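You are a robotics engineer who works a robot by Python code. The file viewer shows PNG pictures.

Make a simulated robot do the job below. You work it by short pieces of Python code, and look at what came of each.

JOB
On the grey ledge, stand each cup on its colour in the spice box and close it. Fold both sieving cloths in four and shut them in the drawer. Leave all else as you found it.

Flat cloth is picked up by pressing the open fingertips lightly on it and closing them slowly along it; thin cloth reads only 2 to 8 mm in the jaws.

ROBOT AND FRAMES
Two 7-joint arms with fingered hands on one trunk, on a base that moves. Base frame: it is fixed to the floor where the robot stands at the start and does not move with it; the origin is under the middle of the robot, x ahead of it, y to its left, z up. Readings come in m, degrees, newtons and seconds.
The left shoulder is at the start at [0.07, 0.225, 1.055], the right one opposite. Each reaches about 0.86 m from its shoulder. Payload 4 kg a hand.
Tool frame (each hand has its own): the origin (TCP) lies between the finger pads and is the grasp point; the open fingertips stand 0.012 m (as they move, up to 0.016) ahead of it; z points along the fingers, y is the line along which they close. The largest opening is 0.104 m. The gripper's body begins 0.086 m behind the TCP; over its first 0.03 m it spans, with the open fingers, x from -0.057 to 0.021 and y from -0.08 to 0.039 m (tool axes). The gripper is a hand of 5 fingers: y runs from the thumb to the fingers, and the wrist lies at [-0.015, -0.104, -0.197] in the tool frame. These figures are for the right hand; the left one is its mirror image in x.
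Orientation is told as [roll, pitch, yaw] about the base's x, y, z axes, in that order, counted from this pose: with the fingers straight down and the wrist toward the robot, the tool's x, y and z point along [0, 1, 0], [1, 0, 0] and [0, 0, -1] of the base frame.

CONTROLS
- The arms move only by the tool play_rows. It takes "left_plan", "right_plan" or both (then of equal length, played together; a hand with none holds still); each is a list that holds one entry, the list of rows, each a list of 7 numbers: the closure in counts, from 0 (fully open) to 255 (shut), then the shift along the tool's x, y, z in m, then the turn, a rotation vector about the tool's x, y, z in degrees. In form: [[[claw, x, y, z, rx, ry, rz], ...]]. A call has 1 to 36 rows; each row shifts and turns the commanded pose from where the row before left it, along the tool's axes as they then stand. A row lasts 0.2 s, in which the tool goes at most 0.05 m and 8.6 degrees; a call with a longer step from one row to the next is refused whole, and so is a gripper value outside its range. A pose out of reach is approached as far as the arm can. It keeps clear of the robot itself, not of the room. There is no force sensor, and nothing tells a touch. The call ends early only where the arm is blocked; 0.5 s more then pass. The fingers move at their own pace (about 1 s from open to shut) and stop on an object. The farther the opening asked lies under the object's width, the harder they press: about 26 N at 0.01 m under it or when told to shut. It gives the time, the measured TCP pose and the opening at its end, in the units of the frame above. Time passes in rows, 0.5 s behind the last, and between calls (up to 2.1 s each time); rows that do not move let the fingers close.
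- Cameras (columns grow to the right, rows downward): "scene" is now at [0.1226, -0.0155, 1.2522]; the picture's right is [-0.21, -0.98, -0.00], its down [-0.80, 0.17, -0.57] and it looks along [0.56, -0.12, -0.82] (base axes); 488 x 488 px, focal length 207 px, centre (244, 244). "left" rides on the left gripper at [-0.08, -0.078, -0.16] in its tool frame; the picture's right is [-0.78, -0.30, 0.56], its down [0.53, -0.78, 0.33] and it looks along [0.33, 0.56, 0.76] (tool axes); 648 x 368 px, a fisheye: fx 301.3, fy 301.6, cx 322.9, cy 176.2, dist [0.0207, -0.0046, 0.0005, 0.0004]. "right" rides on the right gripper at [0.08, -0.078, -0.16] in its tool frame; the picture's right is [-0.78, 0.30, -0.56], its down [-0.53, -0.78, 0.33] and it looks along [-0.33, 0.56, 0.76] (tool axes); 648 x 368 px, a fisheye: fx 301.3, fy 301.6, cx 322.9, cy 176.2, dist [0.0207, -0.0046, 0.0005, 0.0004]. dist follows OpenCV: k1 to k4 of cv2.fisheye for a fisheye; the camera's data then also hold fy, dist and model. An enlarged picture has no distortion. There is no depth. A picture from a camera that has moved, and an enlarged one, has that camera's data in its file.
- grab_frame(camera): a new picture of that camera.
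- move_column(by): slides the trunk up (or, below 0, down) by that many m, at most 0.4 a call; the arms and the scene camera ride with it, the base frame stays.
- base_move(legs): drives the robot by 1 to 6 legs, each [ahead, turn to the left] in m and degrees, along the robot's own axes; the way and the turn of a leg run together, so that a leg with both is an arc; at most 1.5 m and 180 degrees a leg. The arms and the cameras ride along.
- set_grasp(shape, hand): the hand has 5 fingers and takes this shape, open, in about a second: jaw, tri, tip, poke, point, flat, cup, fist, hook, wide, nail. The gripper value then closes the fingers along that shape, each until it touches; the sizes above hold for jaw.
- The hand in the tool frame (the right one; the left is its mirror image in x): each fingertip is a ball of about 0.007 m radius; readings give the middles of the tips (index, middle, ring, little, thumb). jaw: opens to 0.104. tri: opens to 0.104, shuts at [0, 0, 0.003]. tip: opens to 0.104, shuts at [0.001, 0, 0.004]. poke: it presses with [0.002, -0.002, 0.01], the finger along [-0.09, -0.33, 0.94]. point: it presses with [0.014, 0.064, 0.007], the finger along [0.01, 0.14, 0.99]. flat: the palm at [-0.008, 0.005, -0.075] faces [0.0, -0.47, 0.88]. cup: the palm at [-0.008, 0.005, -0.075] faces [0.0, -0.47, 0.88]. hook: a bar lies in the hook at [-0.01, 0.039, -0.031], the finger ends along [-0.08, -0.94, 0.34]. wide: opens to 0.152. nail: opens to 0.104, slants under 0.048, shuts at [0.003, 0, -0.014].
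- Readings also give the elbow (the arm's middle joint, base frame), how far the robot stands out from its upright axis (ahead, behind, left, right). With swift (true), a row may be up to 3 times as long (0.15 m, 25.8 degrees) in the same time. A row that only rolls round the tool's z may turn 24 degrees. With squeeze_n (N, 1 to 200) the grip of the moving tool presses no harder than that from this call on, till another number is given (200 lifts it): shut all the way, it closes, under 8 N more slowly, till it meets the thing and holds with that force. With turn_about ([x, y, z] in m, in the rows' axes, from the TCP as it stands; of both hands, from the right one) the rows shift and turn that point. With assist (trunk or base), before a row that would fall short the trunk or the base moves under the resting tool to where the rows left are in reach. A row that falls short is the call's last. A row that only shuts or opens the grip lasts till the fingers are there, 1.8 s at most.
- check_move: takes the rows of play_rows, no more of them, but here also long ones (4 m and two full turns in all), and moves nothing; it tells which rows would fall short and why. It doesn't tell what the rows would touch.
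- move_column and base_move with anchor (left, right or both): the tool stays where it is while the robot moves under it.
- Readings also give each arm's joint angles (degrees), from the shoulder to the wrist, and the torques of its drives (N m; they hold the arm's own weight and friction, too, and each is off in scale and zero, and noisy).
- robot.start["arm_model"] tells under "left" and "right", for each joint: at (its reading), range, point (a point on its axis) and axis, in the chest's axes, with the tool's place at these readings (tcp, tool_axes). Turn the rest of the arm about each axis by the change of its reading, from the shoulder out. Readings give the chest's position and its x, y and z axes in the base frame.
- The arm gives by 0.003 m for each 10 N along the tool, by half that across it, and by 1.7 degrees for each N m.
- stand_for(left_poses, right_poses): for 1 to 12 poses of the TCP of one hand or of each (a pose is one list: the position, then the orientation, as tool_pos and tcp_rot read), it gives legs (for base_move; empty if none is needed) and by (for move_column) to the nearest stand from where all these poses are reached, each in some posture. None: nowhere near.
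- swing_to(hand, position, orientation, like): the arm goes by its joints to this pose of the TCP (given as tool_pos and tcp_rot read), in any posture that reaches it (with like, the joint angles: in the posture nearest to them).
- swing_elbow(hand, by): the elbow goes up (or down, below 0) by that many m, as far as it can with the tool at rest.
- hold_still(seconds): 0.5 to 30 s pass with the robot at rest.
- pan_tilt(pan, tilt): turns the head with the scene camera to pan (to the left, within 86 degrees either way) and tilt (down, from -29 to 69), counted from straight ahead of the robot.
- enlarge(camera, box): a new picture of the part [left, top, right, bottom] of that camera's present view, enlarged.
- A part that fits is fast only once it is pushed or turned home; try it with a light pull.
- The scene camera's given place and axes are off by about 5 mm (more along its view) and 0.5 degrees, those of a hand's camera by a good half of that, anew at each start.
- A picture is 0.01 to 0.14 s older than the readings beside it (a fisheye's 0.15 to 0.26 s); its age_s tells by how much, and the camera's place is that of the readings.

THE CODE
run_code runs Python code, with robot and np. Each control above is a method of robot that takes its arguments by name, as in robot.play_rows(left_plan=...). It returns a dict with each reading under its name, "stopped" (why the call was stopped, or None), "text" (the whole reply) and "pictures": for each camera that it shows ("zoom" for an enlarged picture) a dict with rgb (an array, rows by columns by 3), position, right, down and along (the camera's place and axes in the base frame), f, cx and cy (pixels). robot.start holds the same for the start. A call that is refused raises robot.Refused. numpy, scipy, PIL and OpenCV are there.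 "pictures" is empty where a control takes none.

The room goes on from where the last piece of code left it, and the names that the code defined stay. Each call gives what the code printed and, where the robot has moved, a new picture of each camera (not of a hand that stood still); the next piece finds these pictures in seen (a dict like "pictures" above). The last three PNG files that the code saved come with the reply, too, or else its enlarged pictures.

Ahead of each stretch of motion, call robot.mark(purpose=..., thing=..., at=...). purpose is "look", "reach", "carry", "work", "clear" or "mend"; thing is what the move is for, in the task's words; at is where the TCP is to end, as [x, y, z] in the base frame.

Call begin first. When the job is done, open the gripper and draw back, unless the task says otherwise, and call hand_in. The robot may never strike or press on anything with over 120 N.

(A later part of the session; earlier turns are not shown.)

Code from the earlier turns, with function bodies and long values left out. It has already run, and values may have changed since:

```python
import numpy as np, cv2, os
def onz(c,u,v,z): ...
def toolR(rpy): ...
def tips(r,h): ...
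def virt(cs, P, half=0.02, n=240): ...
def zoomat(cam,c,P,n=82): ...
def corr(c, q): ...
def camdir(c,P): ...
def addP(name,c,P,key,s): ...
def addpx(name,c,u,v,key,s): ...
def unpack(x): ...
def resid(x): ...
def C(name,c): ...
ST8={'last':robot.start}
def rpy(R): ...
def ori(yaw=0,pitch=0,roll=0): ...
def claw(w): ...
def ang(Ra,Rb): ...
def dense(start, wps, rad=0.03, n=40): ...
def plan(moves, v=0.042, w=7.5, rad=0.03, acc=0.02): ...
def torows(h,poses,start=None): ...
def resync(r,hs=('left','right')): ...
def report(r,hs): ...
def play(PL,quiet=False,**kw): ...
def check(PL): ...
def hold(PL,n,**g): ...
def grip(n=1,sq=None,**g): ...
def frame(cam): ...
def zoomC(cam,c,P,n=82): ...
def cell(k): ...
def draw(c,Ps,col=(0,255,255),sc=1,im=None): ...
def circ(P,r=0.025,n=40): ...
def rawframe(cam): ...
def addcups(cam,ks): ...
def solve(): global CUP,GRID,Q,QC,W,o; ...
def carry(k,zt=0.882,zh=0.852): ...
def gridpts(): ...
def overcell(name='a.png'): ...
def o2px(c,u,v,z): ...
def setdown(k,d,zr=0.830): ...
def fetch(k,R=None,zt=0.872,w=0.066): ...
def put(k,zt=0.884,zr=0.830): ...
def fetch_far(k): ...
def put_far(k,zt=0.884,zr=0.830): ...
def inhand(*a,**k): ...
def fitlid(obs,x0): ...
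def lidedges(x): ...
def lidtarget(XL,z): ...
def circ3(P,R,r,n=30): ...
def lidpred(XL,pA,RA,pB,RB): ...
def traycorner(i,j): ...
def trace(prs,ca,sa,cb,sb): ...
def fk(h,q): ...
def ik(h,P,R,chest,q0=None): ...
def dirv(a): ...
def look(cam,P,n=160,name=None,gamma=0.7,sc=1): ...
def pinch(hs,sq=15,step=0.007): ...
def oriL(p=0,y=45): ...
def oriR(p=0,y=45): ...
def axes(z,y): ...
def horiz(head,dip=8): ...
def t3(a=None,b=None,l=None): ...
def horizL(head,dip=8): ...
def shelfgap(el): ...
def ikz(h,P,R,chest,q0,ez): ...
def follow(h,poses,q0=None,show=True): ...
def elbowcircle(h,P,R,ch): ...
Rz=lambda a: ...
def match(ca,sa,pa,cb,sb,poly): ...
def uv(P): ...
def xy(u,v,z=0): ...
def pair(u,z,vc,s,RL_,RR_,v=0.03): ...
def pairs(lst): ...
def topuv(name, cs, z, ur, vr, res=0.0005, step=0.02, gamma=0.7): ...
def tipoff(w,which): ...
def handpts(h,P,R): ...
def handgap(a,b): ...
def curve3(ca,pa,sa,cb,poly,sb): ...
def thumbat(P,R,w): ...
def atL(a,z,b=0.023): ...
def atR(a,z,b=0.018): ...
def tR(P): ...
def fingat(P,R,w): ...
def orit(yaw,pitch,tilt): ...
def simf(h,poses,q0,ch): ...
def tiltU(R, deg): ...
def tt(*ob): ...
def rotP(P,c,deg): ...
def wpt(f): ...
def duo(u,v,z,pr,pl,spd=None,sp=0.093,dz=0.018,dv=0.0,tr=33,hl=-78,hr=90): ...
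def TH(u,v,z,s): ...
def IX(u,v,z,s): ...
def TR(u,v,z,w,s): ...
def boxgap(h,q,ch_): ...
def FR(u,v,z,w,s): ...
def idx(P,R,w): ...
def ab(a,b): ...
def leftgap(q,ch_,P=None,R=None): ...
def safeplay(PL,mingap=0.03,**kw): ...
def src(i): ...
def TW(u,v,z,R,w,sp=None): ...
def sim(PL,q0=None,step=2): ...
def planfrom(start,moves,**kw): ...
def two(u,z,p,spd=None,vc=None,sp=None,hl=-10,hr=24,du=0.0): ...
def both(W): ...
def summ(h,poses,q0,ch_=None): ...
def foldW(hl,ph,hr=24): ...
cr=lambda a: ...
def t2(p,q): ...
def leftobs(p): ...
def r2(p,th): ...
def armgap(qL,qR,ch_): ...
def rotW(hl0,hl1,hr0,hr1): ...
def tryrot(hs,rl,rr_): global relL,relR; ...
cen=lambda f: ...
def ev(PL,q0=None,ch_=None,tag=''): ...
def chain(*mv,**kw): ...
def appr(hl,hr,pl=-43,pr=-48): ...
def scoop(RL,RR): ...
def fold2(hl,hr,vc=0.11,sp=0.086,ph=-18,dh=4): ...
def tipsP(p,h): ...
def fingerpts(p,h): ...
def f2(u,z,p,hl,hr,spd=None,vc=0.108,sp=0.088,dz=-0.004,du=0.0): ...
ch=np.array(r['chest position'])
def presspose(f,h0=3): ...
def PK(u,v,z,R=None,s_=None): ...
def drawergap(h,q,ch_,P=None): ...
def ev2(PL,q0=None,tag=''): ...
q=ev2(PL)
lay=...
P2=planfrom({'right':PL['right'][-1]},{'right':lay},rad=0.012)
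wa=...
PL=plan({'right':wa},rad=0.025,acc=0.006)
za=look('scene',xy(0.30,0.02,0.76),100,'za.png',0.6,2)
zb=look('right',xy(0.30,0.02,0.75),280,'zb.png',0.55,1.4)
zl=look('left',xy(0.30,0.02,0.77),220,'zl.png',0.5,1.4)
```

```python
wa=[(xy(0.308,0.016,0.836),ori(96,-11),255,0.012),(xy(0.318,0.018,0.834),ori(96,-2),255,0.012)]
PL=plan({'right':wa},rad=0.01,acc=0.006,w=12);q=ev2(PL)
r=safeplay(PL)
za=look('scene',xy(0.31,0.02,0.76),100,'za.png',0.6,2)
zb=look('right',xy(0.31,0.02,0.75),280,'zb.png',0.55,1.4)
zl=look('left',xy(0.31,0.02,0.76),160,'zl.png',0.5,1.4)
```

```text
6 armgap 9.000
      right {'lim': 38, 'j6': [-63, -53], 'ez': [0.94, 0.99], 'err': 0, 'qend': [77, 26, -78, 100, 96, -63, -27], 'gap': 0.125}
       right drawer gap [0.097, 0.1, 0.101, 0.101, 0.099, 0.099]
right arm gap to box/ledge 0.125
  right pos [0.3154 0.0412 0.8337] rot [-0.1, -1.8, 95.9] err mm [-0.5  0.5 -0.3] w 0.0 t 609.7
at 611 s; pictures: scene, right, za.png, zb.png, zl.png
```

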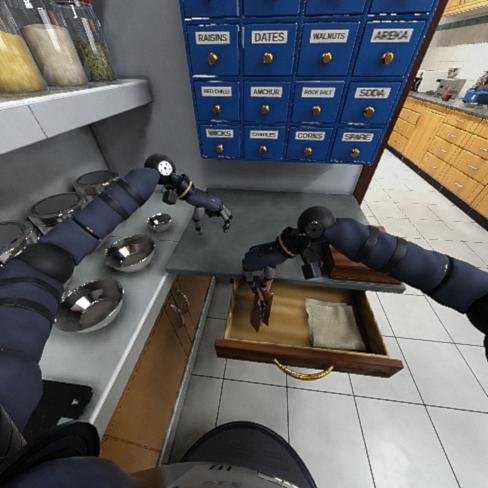

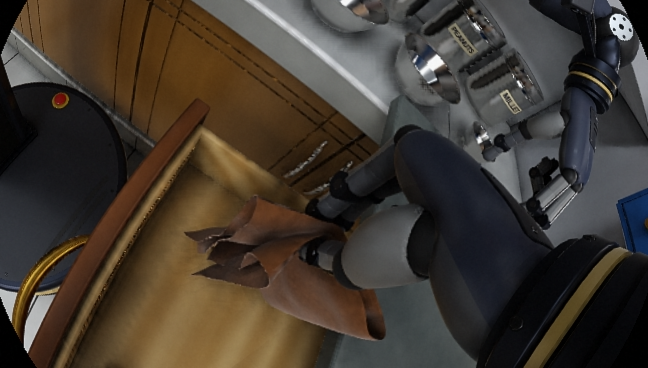

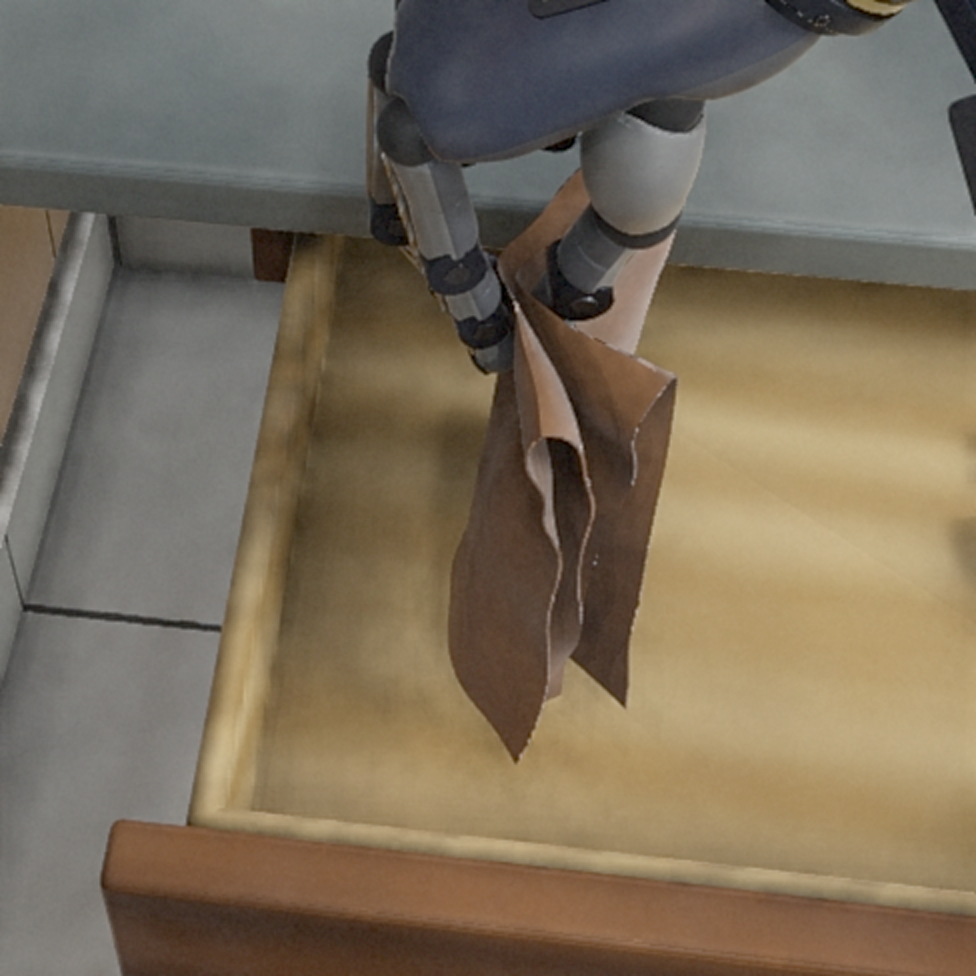

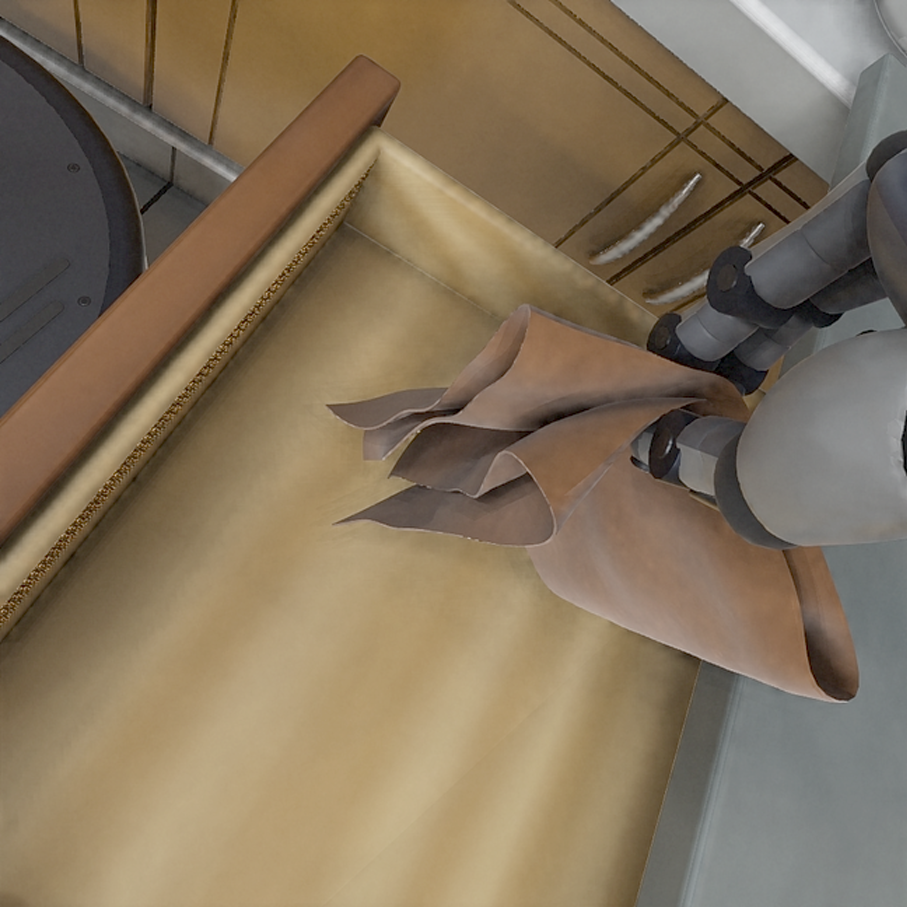

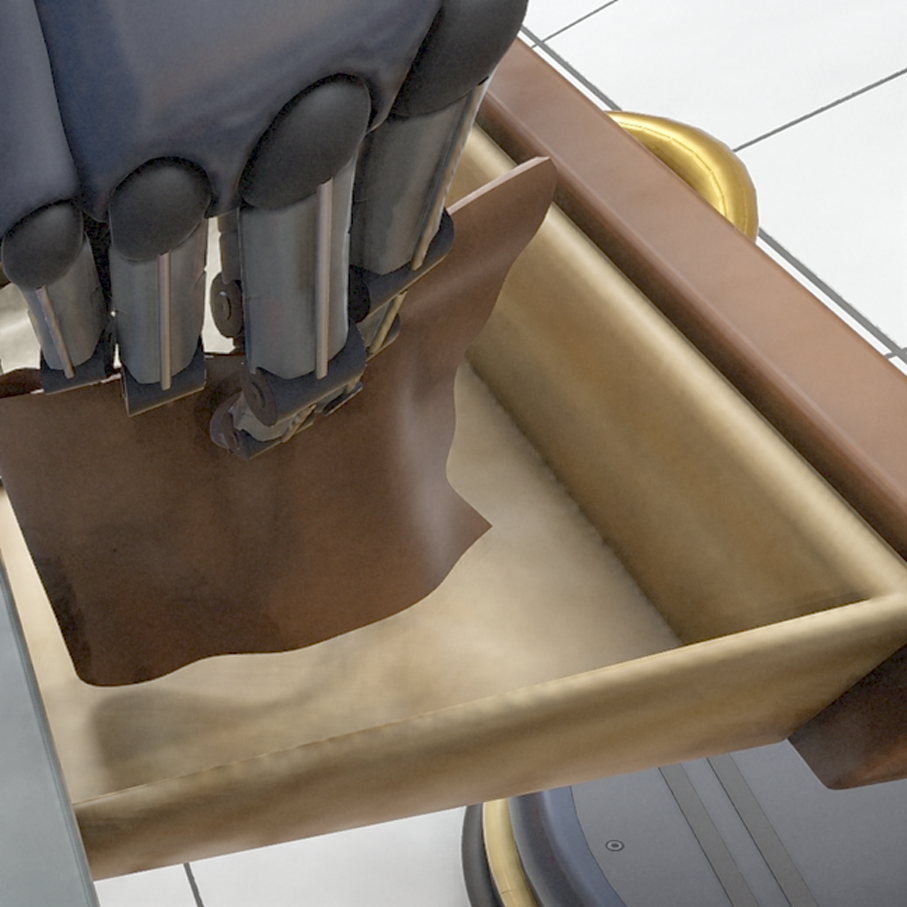

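```python
print('k1');tt((za,(516,763),2),(zb,(327,405),1.4),(zl,(491,526),1.4))
print('k2');tt((za,(558,695),2),(zb,(364,460),1.4))
print('k4');tt((za,(626,707),2),(zb,(333,524),1.4))
print('loop lead');tt((za,(550,438),2),(zb,(527,305),1.4),(zl,(548,158),1.4))
print('loop trail');tt((za,(676,378),2),(zb,(550,540),1.4))
print('spine bottom');tt((zl,(82,682),1.4),(zb,(535,565),1.4))
print('centre corner',[np.round(uv(onz(zb,845/1.4,698/1.4,z_)),3).tolist() for z_ in (0.82,0.83,0.84)])
print('hem');curve3(za,[(449,620),(455,672),(485,720)],2,zl,[(82,682),(130,685),(210,657),(300,650),(380,620),(435,592),(491,526)],1.4)
for p in ((82,682),(130,685),(210,657),(300,650)): print([np.round(uv(onz(zl,p[0]/1.4,p[1]/1.4,z_)),3).tolist() for z_ in (0.70,0.71)])
```

```text
k1
[0.2488 0.0072] 0.7194 [0.0008, 0.0007, 0.0014]
k2
[ 0.269  -0.0038] 0.7219 [0.0001, 0.0001]
k4
[ 0.2727 -0.0235] 0.7122 [0.0002, 0.0002]
loop lead
[0.2657 0.0071] 0.8523 [0.0022, 0.0012, 0.0014]
loop trail
[ 0.2974 -0.0264] 0.8371 [0.0008, 0.0008]
spine bottom
[ 0.3663 -0.0027] 0.6789 [0.0098, 0.0098]
centre corner [[0.403, -0.023], [0.393, -0.025], [0.383, -0.028]]
hem
(449, 620) [0.292  0.0291] 0.7145 0.0
(455, 672) [0.2769 0.0259] 0.713 0.0
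(485, 720) [0.2717 0.0163] 0.6965 0.0
[[0.375, 0.005], [0.375, 0.011]]
[[0.359, 0.014], [0.359, 0.02]]
[[0.329, 0.013], [0.331, 0.019]]
[[0.302, 0.022], [0.305, 0.028]]
at 611 s; pictures: none, as the robot has not moved
```

```python
wa=[(xy(0.305,-0.04,0.842),ori(97,-2),255,0.022),(xy(0.297,-0.118,0.836),ori(98,-2),255,0.016),(xy(0.297,-0.114,0.822),ori(98,0),255,0.008),(xy(0.297,-0.097,0.810),ori(98,5),255,0.010),(xy(0.296,-0.066,0.794),ori(99,14),255,0.012),(xy(0.295,-0.040,0.771),ori(99,24),255,0.012),(xy(0.295,-0.030,0.748),ori(99,30),255,0.010)]
PL=plan({'right':wa},rad=0.012,acc=0.005,w=14);q=ev2(PL)
print(np.round([[*uv(p),p[2]] for p,R,c in PL['right']],3).tolist())
print(robot.check_move(right_plan=[torows('right',PL['right'][:36])])['text'][:100])
```

```text
22 armgap 9.000
      right {'lim': 35, 'j6': [-80, -64], 'ez': [0.99, 1.0], 'err': 0, 'qend': [79, 17, -92, 98, 81, -80, -18], 'gap': 0.142}
       right drawer gap [0.1, 0.103, 0.107, 0.11, 0.11, 0.109, 0.105, 0.1, 0.094, 0.09, 0.091, 0.09, 0.085, 0.081, 0.076, 0.071, 0.065, 0.059, 0.053, 0.048, 0.043, 0.04]
[[0.316, 0.008, 0.835], [0.313, -0.006, 0.837], [0.308, -0.025, 0.84], [0.305, -0.042, 0.841], [0.303, -0.057, 0.841], [0.302, -0.072, 0.84], [0.3, -0.088, 0.838], [0.299, -0.103, 0.837], [0.297, -0.114, 0.836], [0.297, -0.116, 0.829], [0.297, -0.112, 0.822], [0.297, -0.105, 0.816], [0.297, -0.097, 0.811], [0.297, -0.087, 0.805], [0.296, -0.077, 0.8], [0.296, -0.067, 0.794], [0.296, -0.058, 0.787], [0.295, -0.049, 0.779], [0.295, -0.041, 0.771], [0.295, -0.036, 0.762], [0.295, -0.032, 0.754], [0.295, -0.03, 0.748]]
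every row is in reach
right fingertips at the last pose, as now bent (base frame): [[0.285, -0.01, 0
at 611 s; pictures: scene
```

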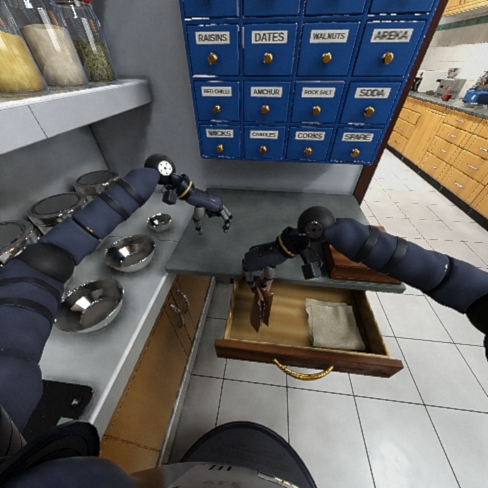

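```python
wa=wa[:5]+[(xy(0.295,-0.046,0.777),ori(99,21),255,0.012)]
PL=plan({'right':wa},rad=0.012,acc=0.005,w=14)
robot.mark(purpose='carry',thing='brown sieving cloth',at=list(map(float,xy(0.316,-0.02,0.716))))
r=safeplay(PL)
za=look('scene',xy(0.30,-0.08,0.73),100,'za.png',0.6,2)
zb=look('right',xy(0.30,-0.09,0.72),280,'zb.png',0.55,1.4)
zl=look('left',xy(0.30,-0.07,0.73),160,'zl.png',0.5,1.4)
```

```text
right arm gap to box/ledge 0.147
  right pos [ 0.2971 -0.0246  0.7773] rot [-0.1, 21.1, 98.6] err mm [-0.4  0.2  0.3] w 0.0 t 615.0
at 617 s; pictures: scene, right, za.png, zb.png, zl.png
```

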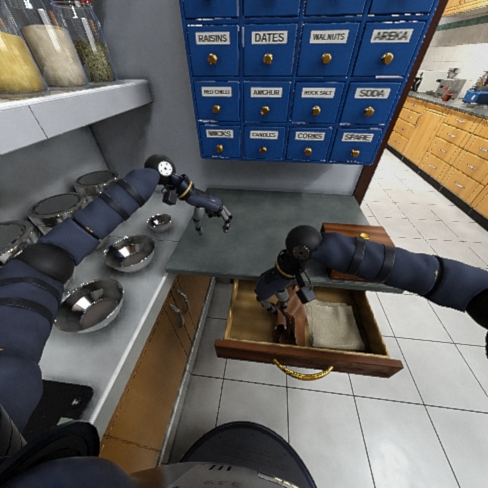

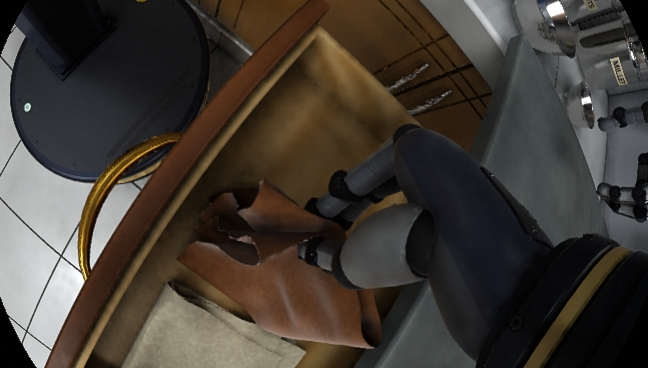

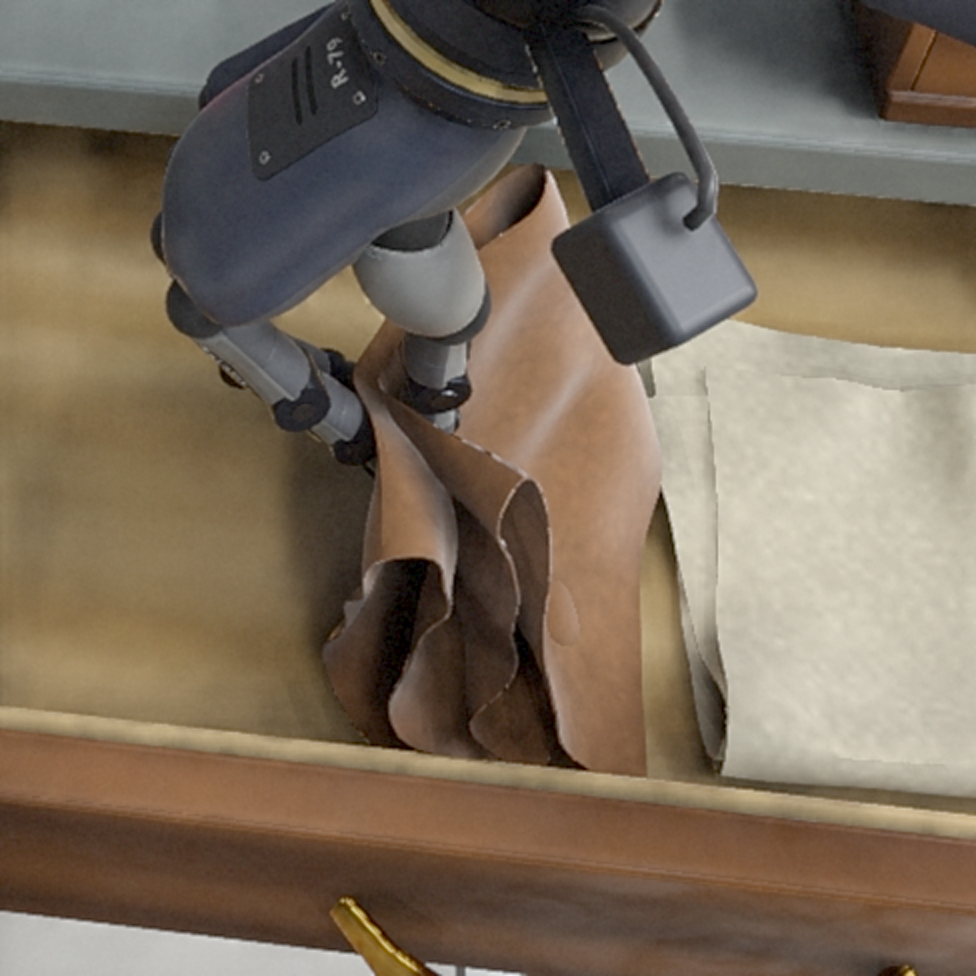

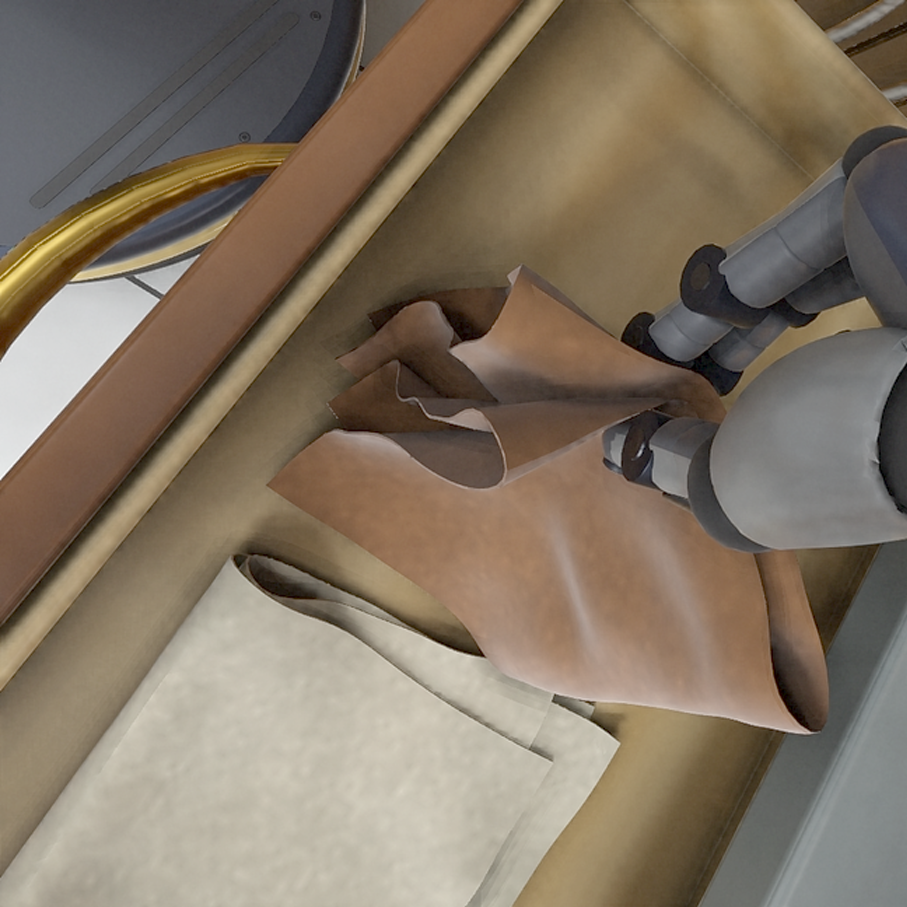

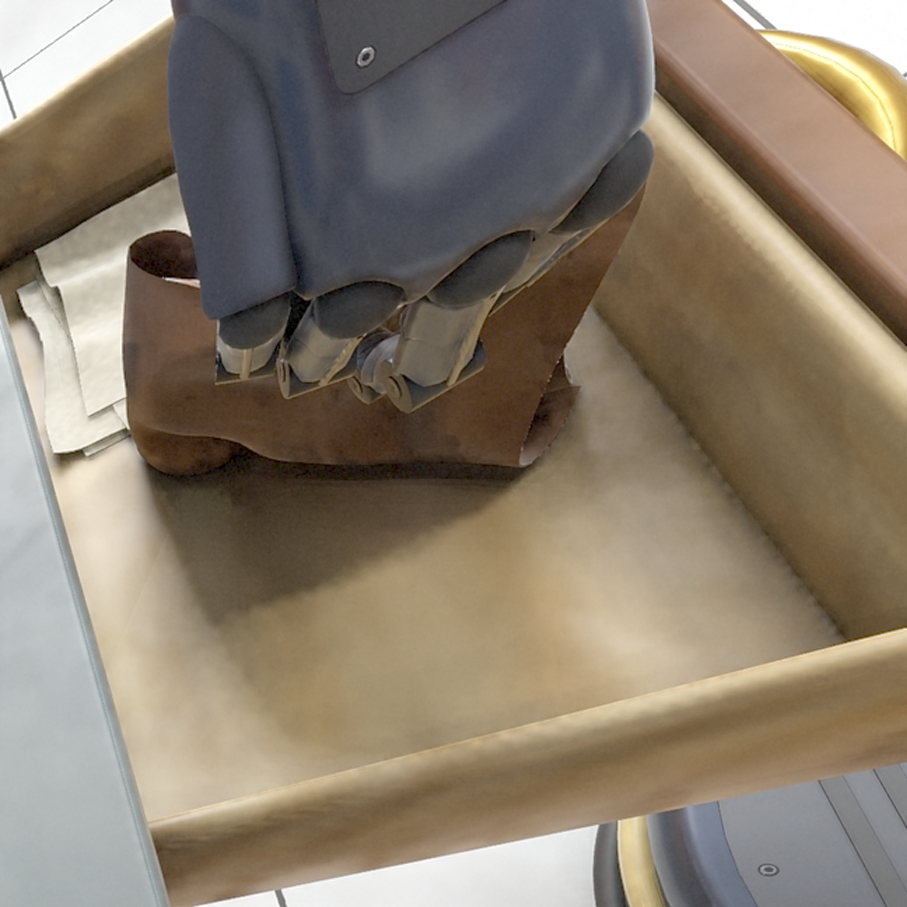

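```python
for nm,p in (('k1',(371,316)),('k1b',(376,329)),('k2',(336,360)),('k3',(330,403)),('k4',(268,485)),('hem4 mid',(440,600)),('hem4 far',(500,668))): print(nm,np.round(uv(onz(zb,p[0]/1.4,p[1]/1.4,0.688)),3))
print('k1 L',np.round(uv(onz(zl,581/1.4,387/1.4,0.688)),3))
print('belly1');tt((za,(324,655),2),(zl,(520,466),1.4))
print('belly2');tt((za,(390,705),2),(zb,(425,302),1.4))
print('belly3');tt((za,(470,725),2),(zb,(397,361),1.4))
print('loop lead');tt((za,(405,558),2),(zb,(521,266),1.4))
print('loop trail');tt((za,(530,479),2),(zb,(502,480),1.4))
print('centre corner');tt((za,(545,168),2),(zb,(818,732),1.4))
for p in ((160,470),(250,452),(350,465),(450,463)): print('lower outline',[np.round(uv(onz(zl,p[0]/1.4,p[1]/1.4,z_)),3).tolist() for z_ in (0.69,0.70)])
z1=look('left',xy(0.25,-0.06,0.70),70,'zl.png',0.45,1.5)
z2=look('right',xy(0.245,-0.075,0.70),110,'zb.png',0.45,1.5)
```

```text
k1 [ 0.231 -0.067]
k1b [ 0.234 -0.069]
k2 [ 0.231 -0.084]
k3 [ 0.237 -0.096]
k4 [ 0.238 -0.126]
hem4 mid [ 0.306 -0.131]
hem4 far [ 0.339 -0.14 ]
k1 L [ 0.227 -0.066]
belly1
[ 0.2579 -0.034 ] 0.7028 [0.0026, 0.0026]
belly2
[ 0.2388 -0.0537] 0.7213 [0.0014, 0.0014]
belly3
[ 0.2435 -0.0748] 0.7067 [0.0012, 0.0012]
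loop lead
[ 0.238  -0.0448] 0.8076 [0.0021, 0.0021]
loop trail
[ 0.2616 -0.078 ] 0.806 [0.0002, 0.0002]
centre corner
[ 0.3565 -0.0872] 0.8094 [0.0, 0.0]
lower outline [[0.351, -0.108], [0.352, -0.098]]
lower outline [[0.319, -0.097], [0.321, -0.088]]
lower outline [[0.293, -0.07], [0.295, -0.062]]
lower outline [[0.267, -0.053], [0.271, -0.046]]
at 617 s; pictures: zl.png, zb.png
```

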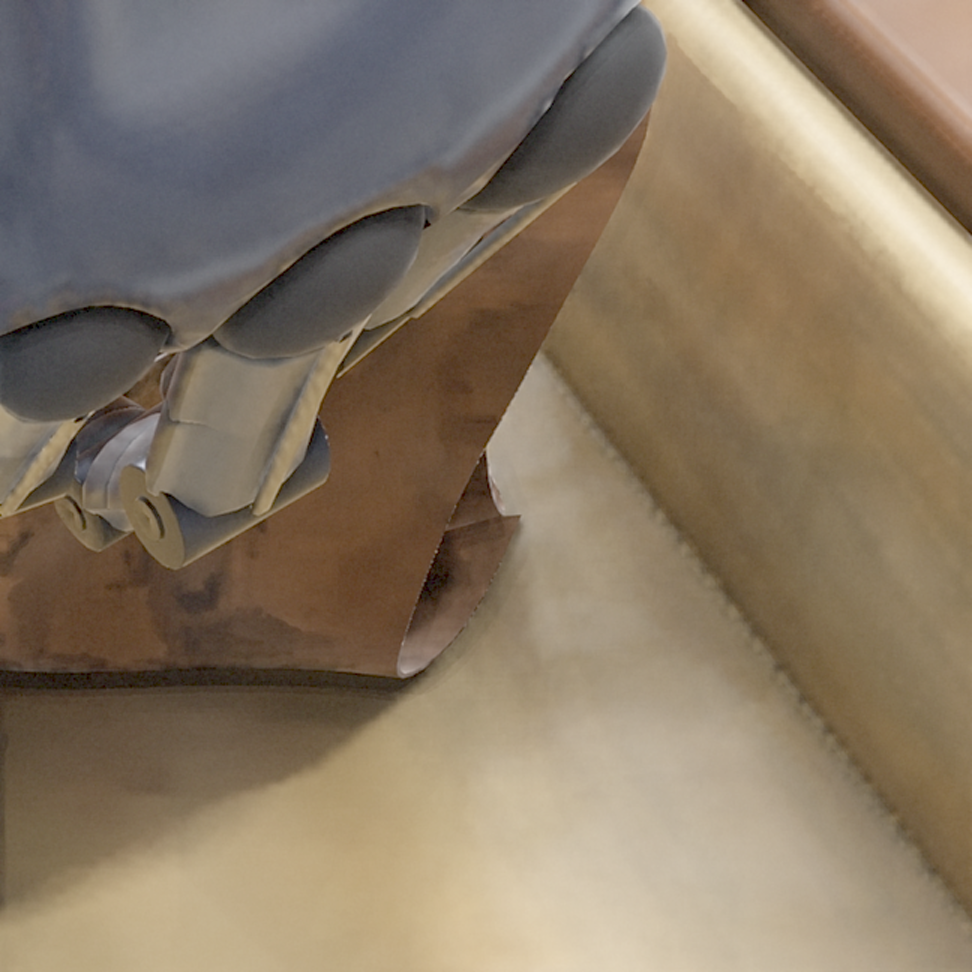

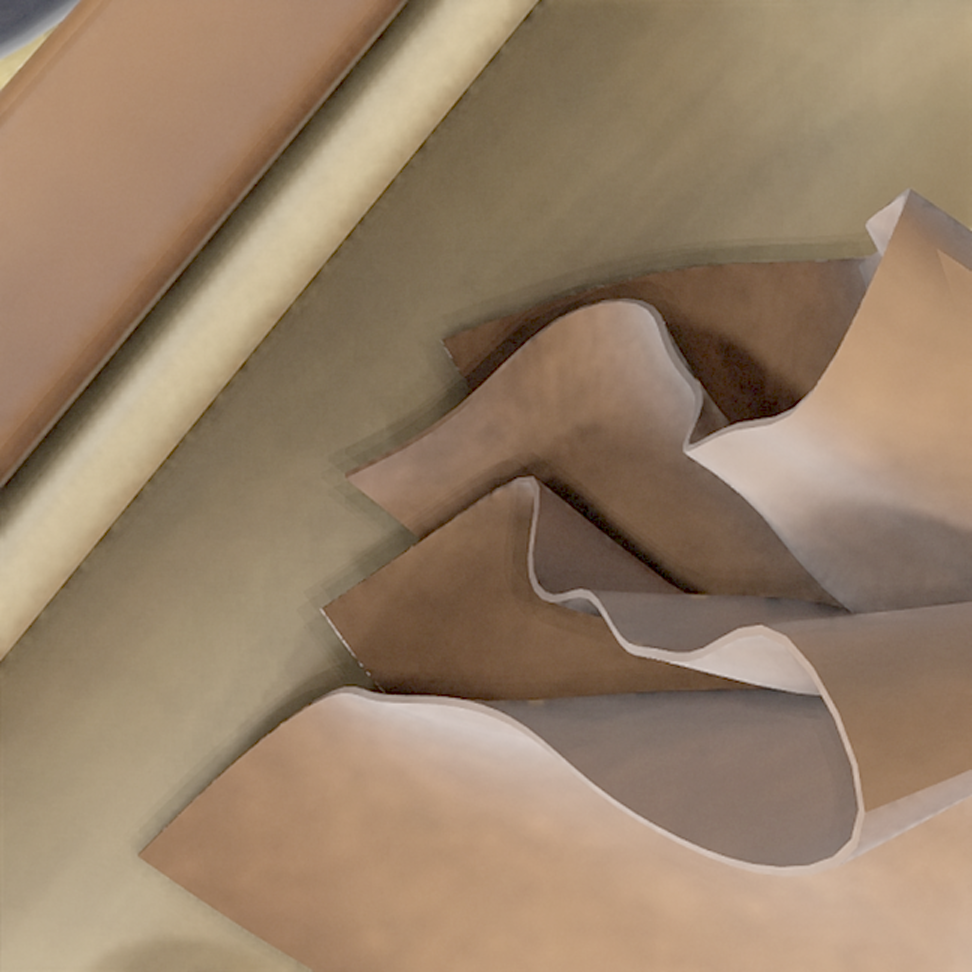

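```python
wa=[(xy(0.298,-0.075,0.808),ori(98,6),255,0.016),(xy(0.301,-0.105,0.848),ori(98,-3),255,0.018),(xy(0.303,-0.186,0.852),ori(98,-3),255,0.016),(xy(0.303,-0.184,0.824),ori(98,0),255,0.008),(xy(0.303,-0.163,0.806),ori(98,6),255,0.010),(xy(0.302,-0.12,0.785),ori(98,15),255,0.013),(xy(0.302,-0.075,0.760),ori(98,24),255,0.013),(xy(0.302,-0.048,0.741),ori(98,29),255,0.012)]
PL=plan({'right':wa},rad=0.014,acc=0.005,w=14);q=ev2(PL)
print(np.round([[*uv(p),p[2]] for p,R,c in PL['right']],3).tolist())
print(robot.check_move(right_plan=[torows('right',PL['right'][:36])])['text'][:30])
```

```text
28 armgap 9.000
      right {'lim': 34, 'j6': [-81, -68], 'ez': [0.98, 1.0], 'err': 0, 'qend': [76, 20, -89, 99, 79, -81, -20], 'gap': 0.131}
       right drawer gap [0.063, 0.072, 0.081, 0.092, 0.102, 0.1, 0.093, 0.084, 0.077, 0.073, 0.069, 0.064, 0.058, 0.054, 0.051, 0.051, 0.054, 0.06, 0.069, 0.064, 0.059, 0.053, 0.048, 0.044, 0.039, 0.035, 0.032, 0.031]
[[0.296, -0.053, 0.784], [0.297, -0.062, 0.795], [0.298, -0.073, 0.806], [0.299, -0.083, 0.819], [0.3, -0.094, 0.833], [0.301, -0.106, 0.845], [0.301, -0.122, 0.849], [0.302, -0.138, 0.85], [0.302, -0.154, 0.85], [0.303, -0.169, 0.851], [0.303, -0.181, 0.85], [0.303, -0.185, 0.843], [0.303, -0.185, 0.835], [0.303, -0.183, 0.827], [0.303, -0.178, 0.819], [0.303, -0.171, 0.813], [0.303, -0.163, 0.807], [0.303, -0.152, 0.801], [0.302, -0.14, 0.795], [0.302, -0.129, 0.789], [0.302, -0.117, 0.783], [0.302, -0.106, 0.777], [0.302, -0.094, 0.771], [0.302, -0.083, 0.764], [0.302, -0.072, 0.758], [0.302, -0.062, 0.751], [0.302, -0.053, 0.745], [0.302, -0.048, 0.741]]
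every row is in reach
right fi
at 617 s; pictures: scene
```

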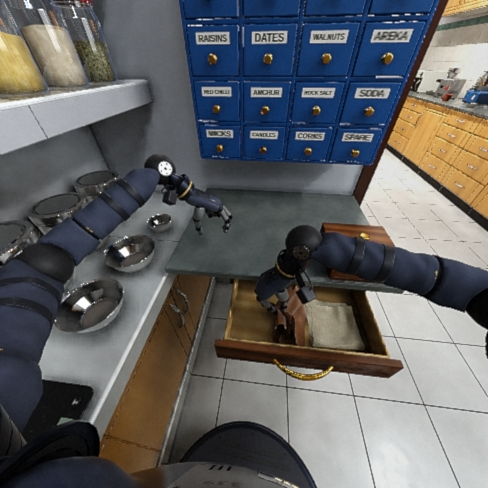

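```python
PL=plan({'right':wa[:2]+[(xy(0.303,-0.186,0.846),ori(98,-3),255,0.016)]},rad=0.02,acc=0.005,w=14)
robot.mark(purpose='mend',thing='brown sieving cloth',at=list(map(float,xy(0.316,-0.02,0.714))))
r=safeplay(PL)
za=look('scene',xy(0.30,-0.18,0.76),100,'za.png',0.6,2)
zb=look('right',xy(0.30,-0.19,0.76),280,'zb.png',0.55,1.4)
zl=look('left',xy(0.30,-0.17,0.74),130,'zl.png',0.5,1.4)
```

```text
right arm gap to box/ledge 0.149
  right pos [ 0.3145 -0.1642  0.8464] rot [0.0, -2.7, 98.0] err mm [-1.  -0.3  0.4] w 0.0 t 620.0
at 621 s; pictures: scene, right, za.png, zb.png, zl.png
```

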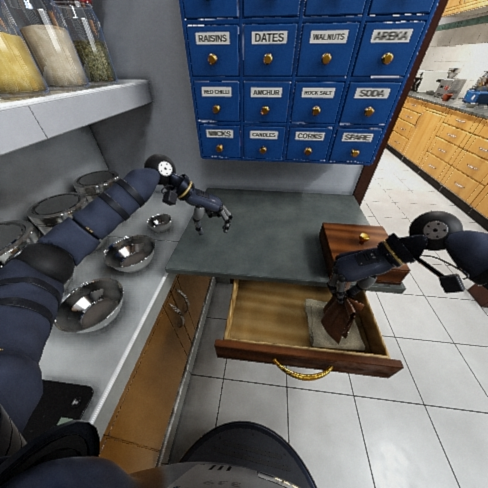

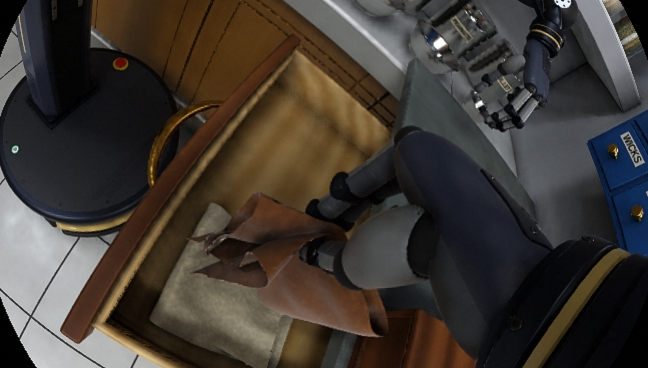

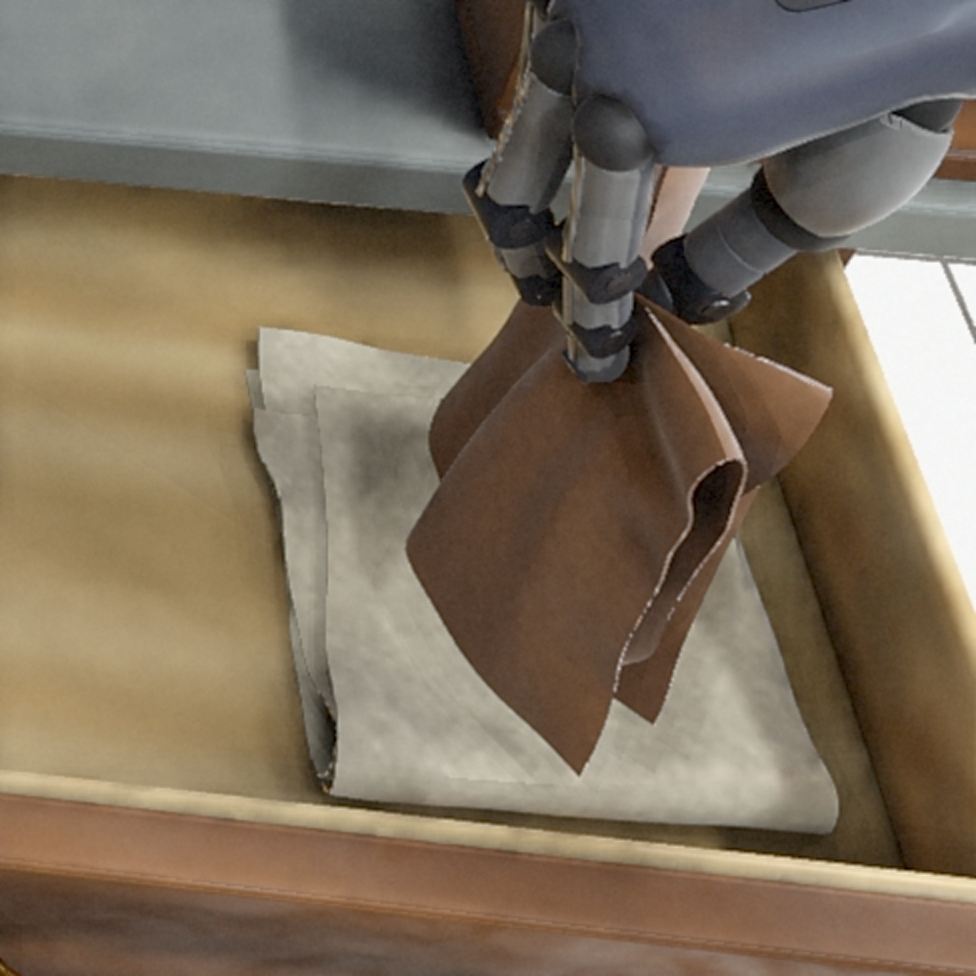

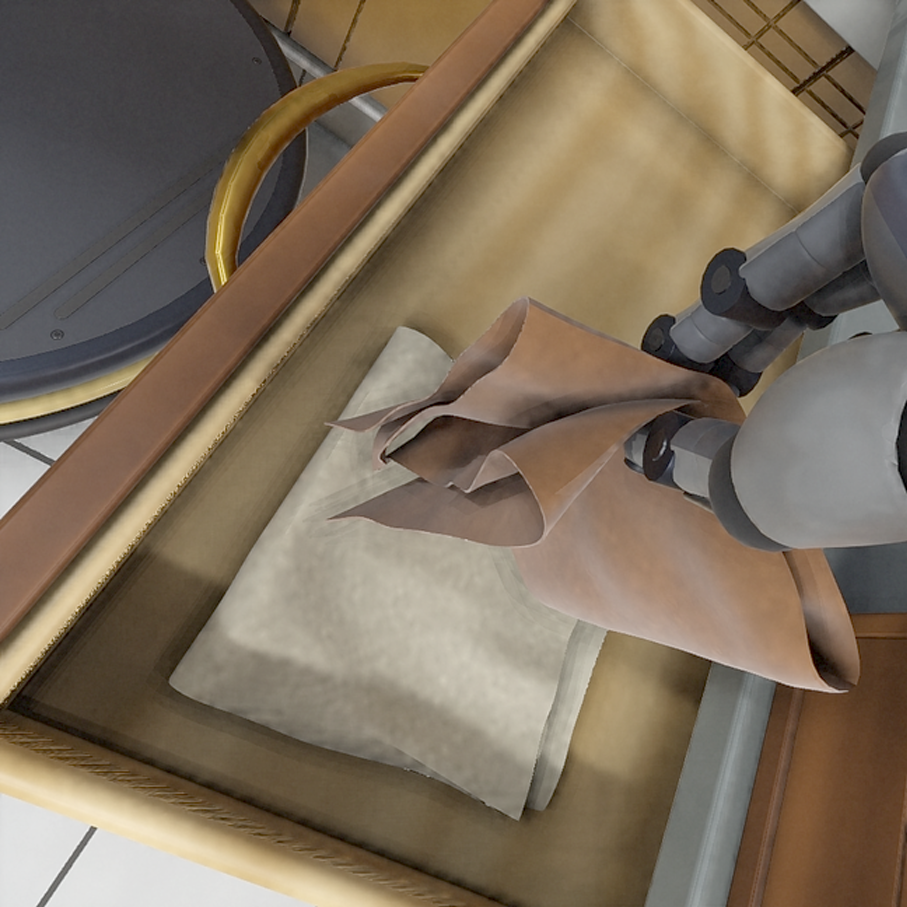

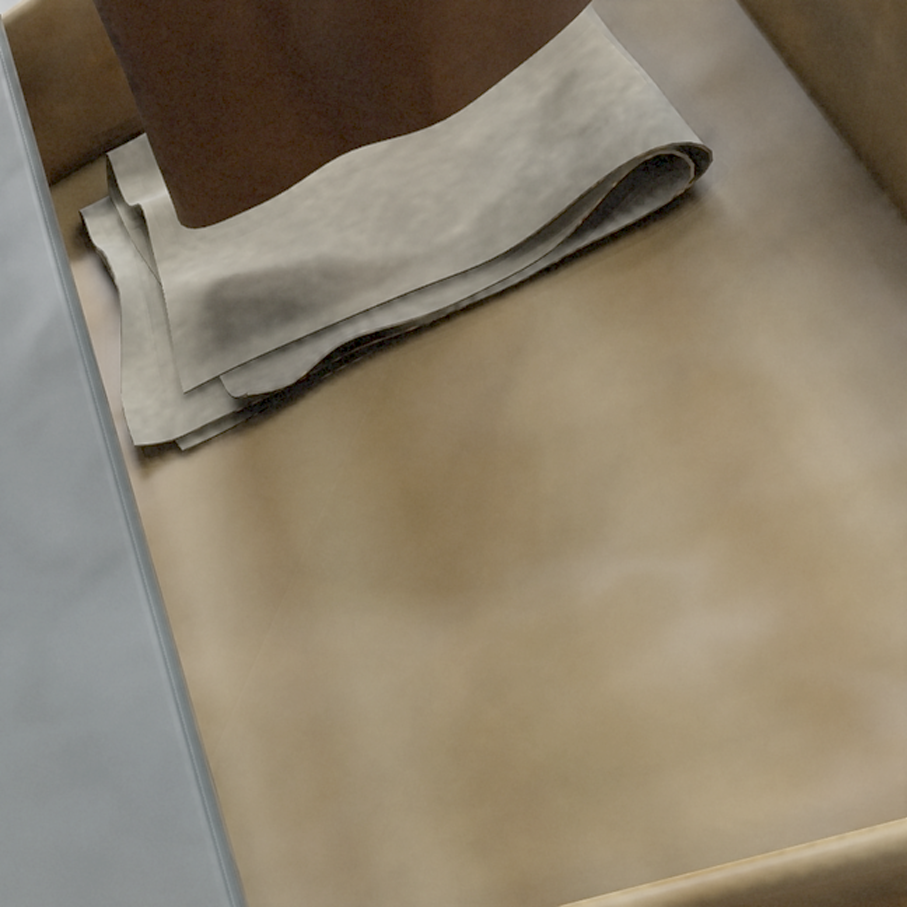

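```python
wb=[(xy(0.303,-0.184,0.826),ori(98,-1),255,0.008),(xy(0.303,-0.163,0.808),ori(98,5),255,0.010),(xy(0.302,-0.12,0.787),ori(98,14),255,0.013),(xy(0.302,-0.075,0.762),ori(98,23),255,0.013),(xy(0.302,-0.048,0.743),ori(98,28),255,0.012)]
PL=plan({'right':wb},rad=0.012,acc=0.005,w=14)
robot.mark(purpose='carry',thing='brown sieving cloth',at=list(map(float,xy(0.316,-0.02,0.714))))
r=safeplay(PL)
za=look('scene',xy(0.30,-0.10,0.71),100,'za.png',0.6,2)
zb=look('right',xy(0.30,-0.10,0.71),300,'zb.png',0.55,1.4)
zl=look('left',xy(0.30,-0.08,0.71),150,'zl.png',0.5,1.4)
```

```text
right arm gap to box/ledge 0.131
  right pos [ 0.3032 -0.026   0.7431] rot [0.2, 28.1, 97.9] err mm [-1.5  0.3  0.1] w 0.0 t 624.6
at 625 s; pictures: scene, right, za.png, zb.png, zl.png
```

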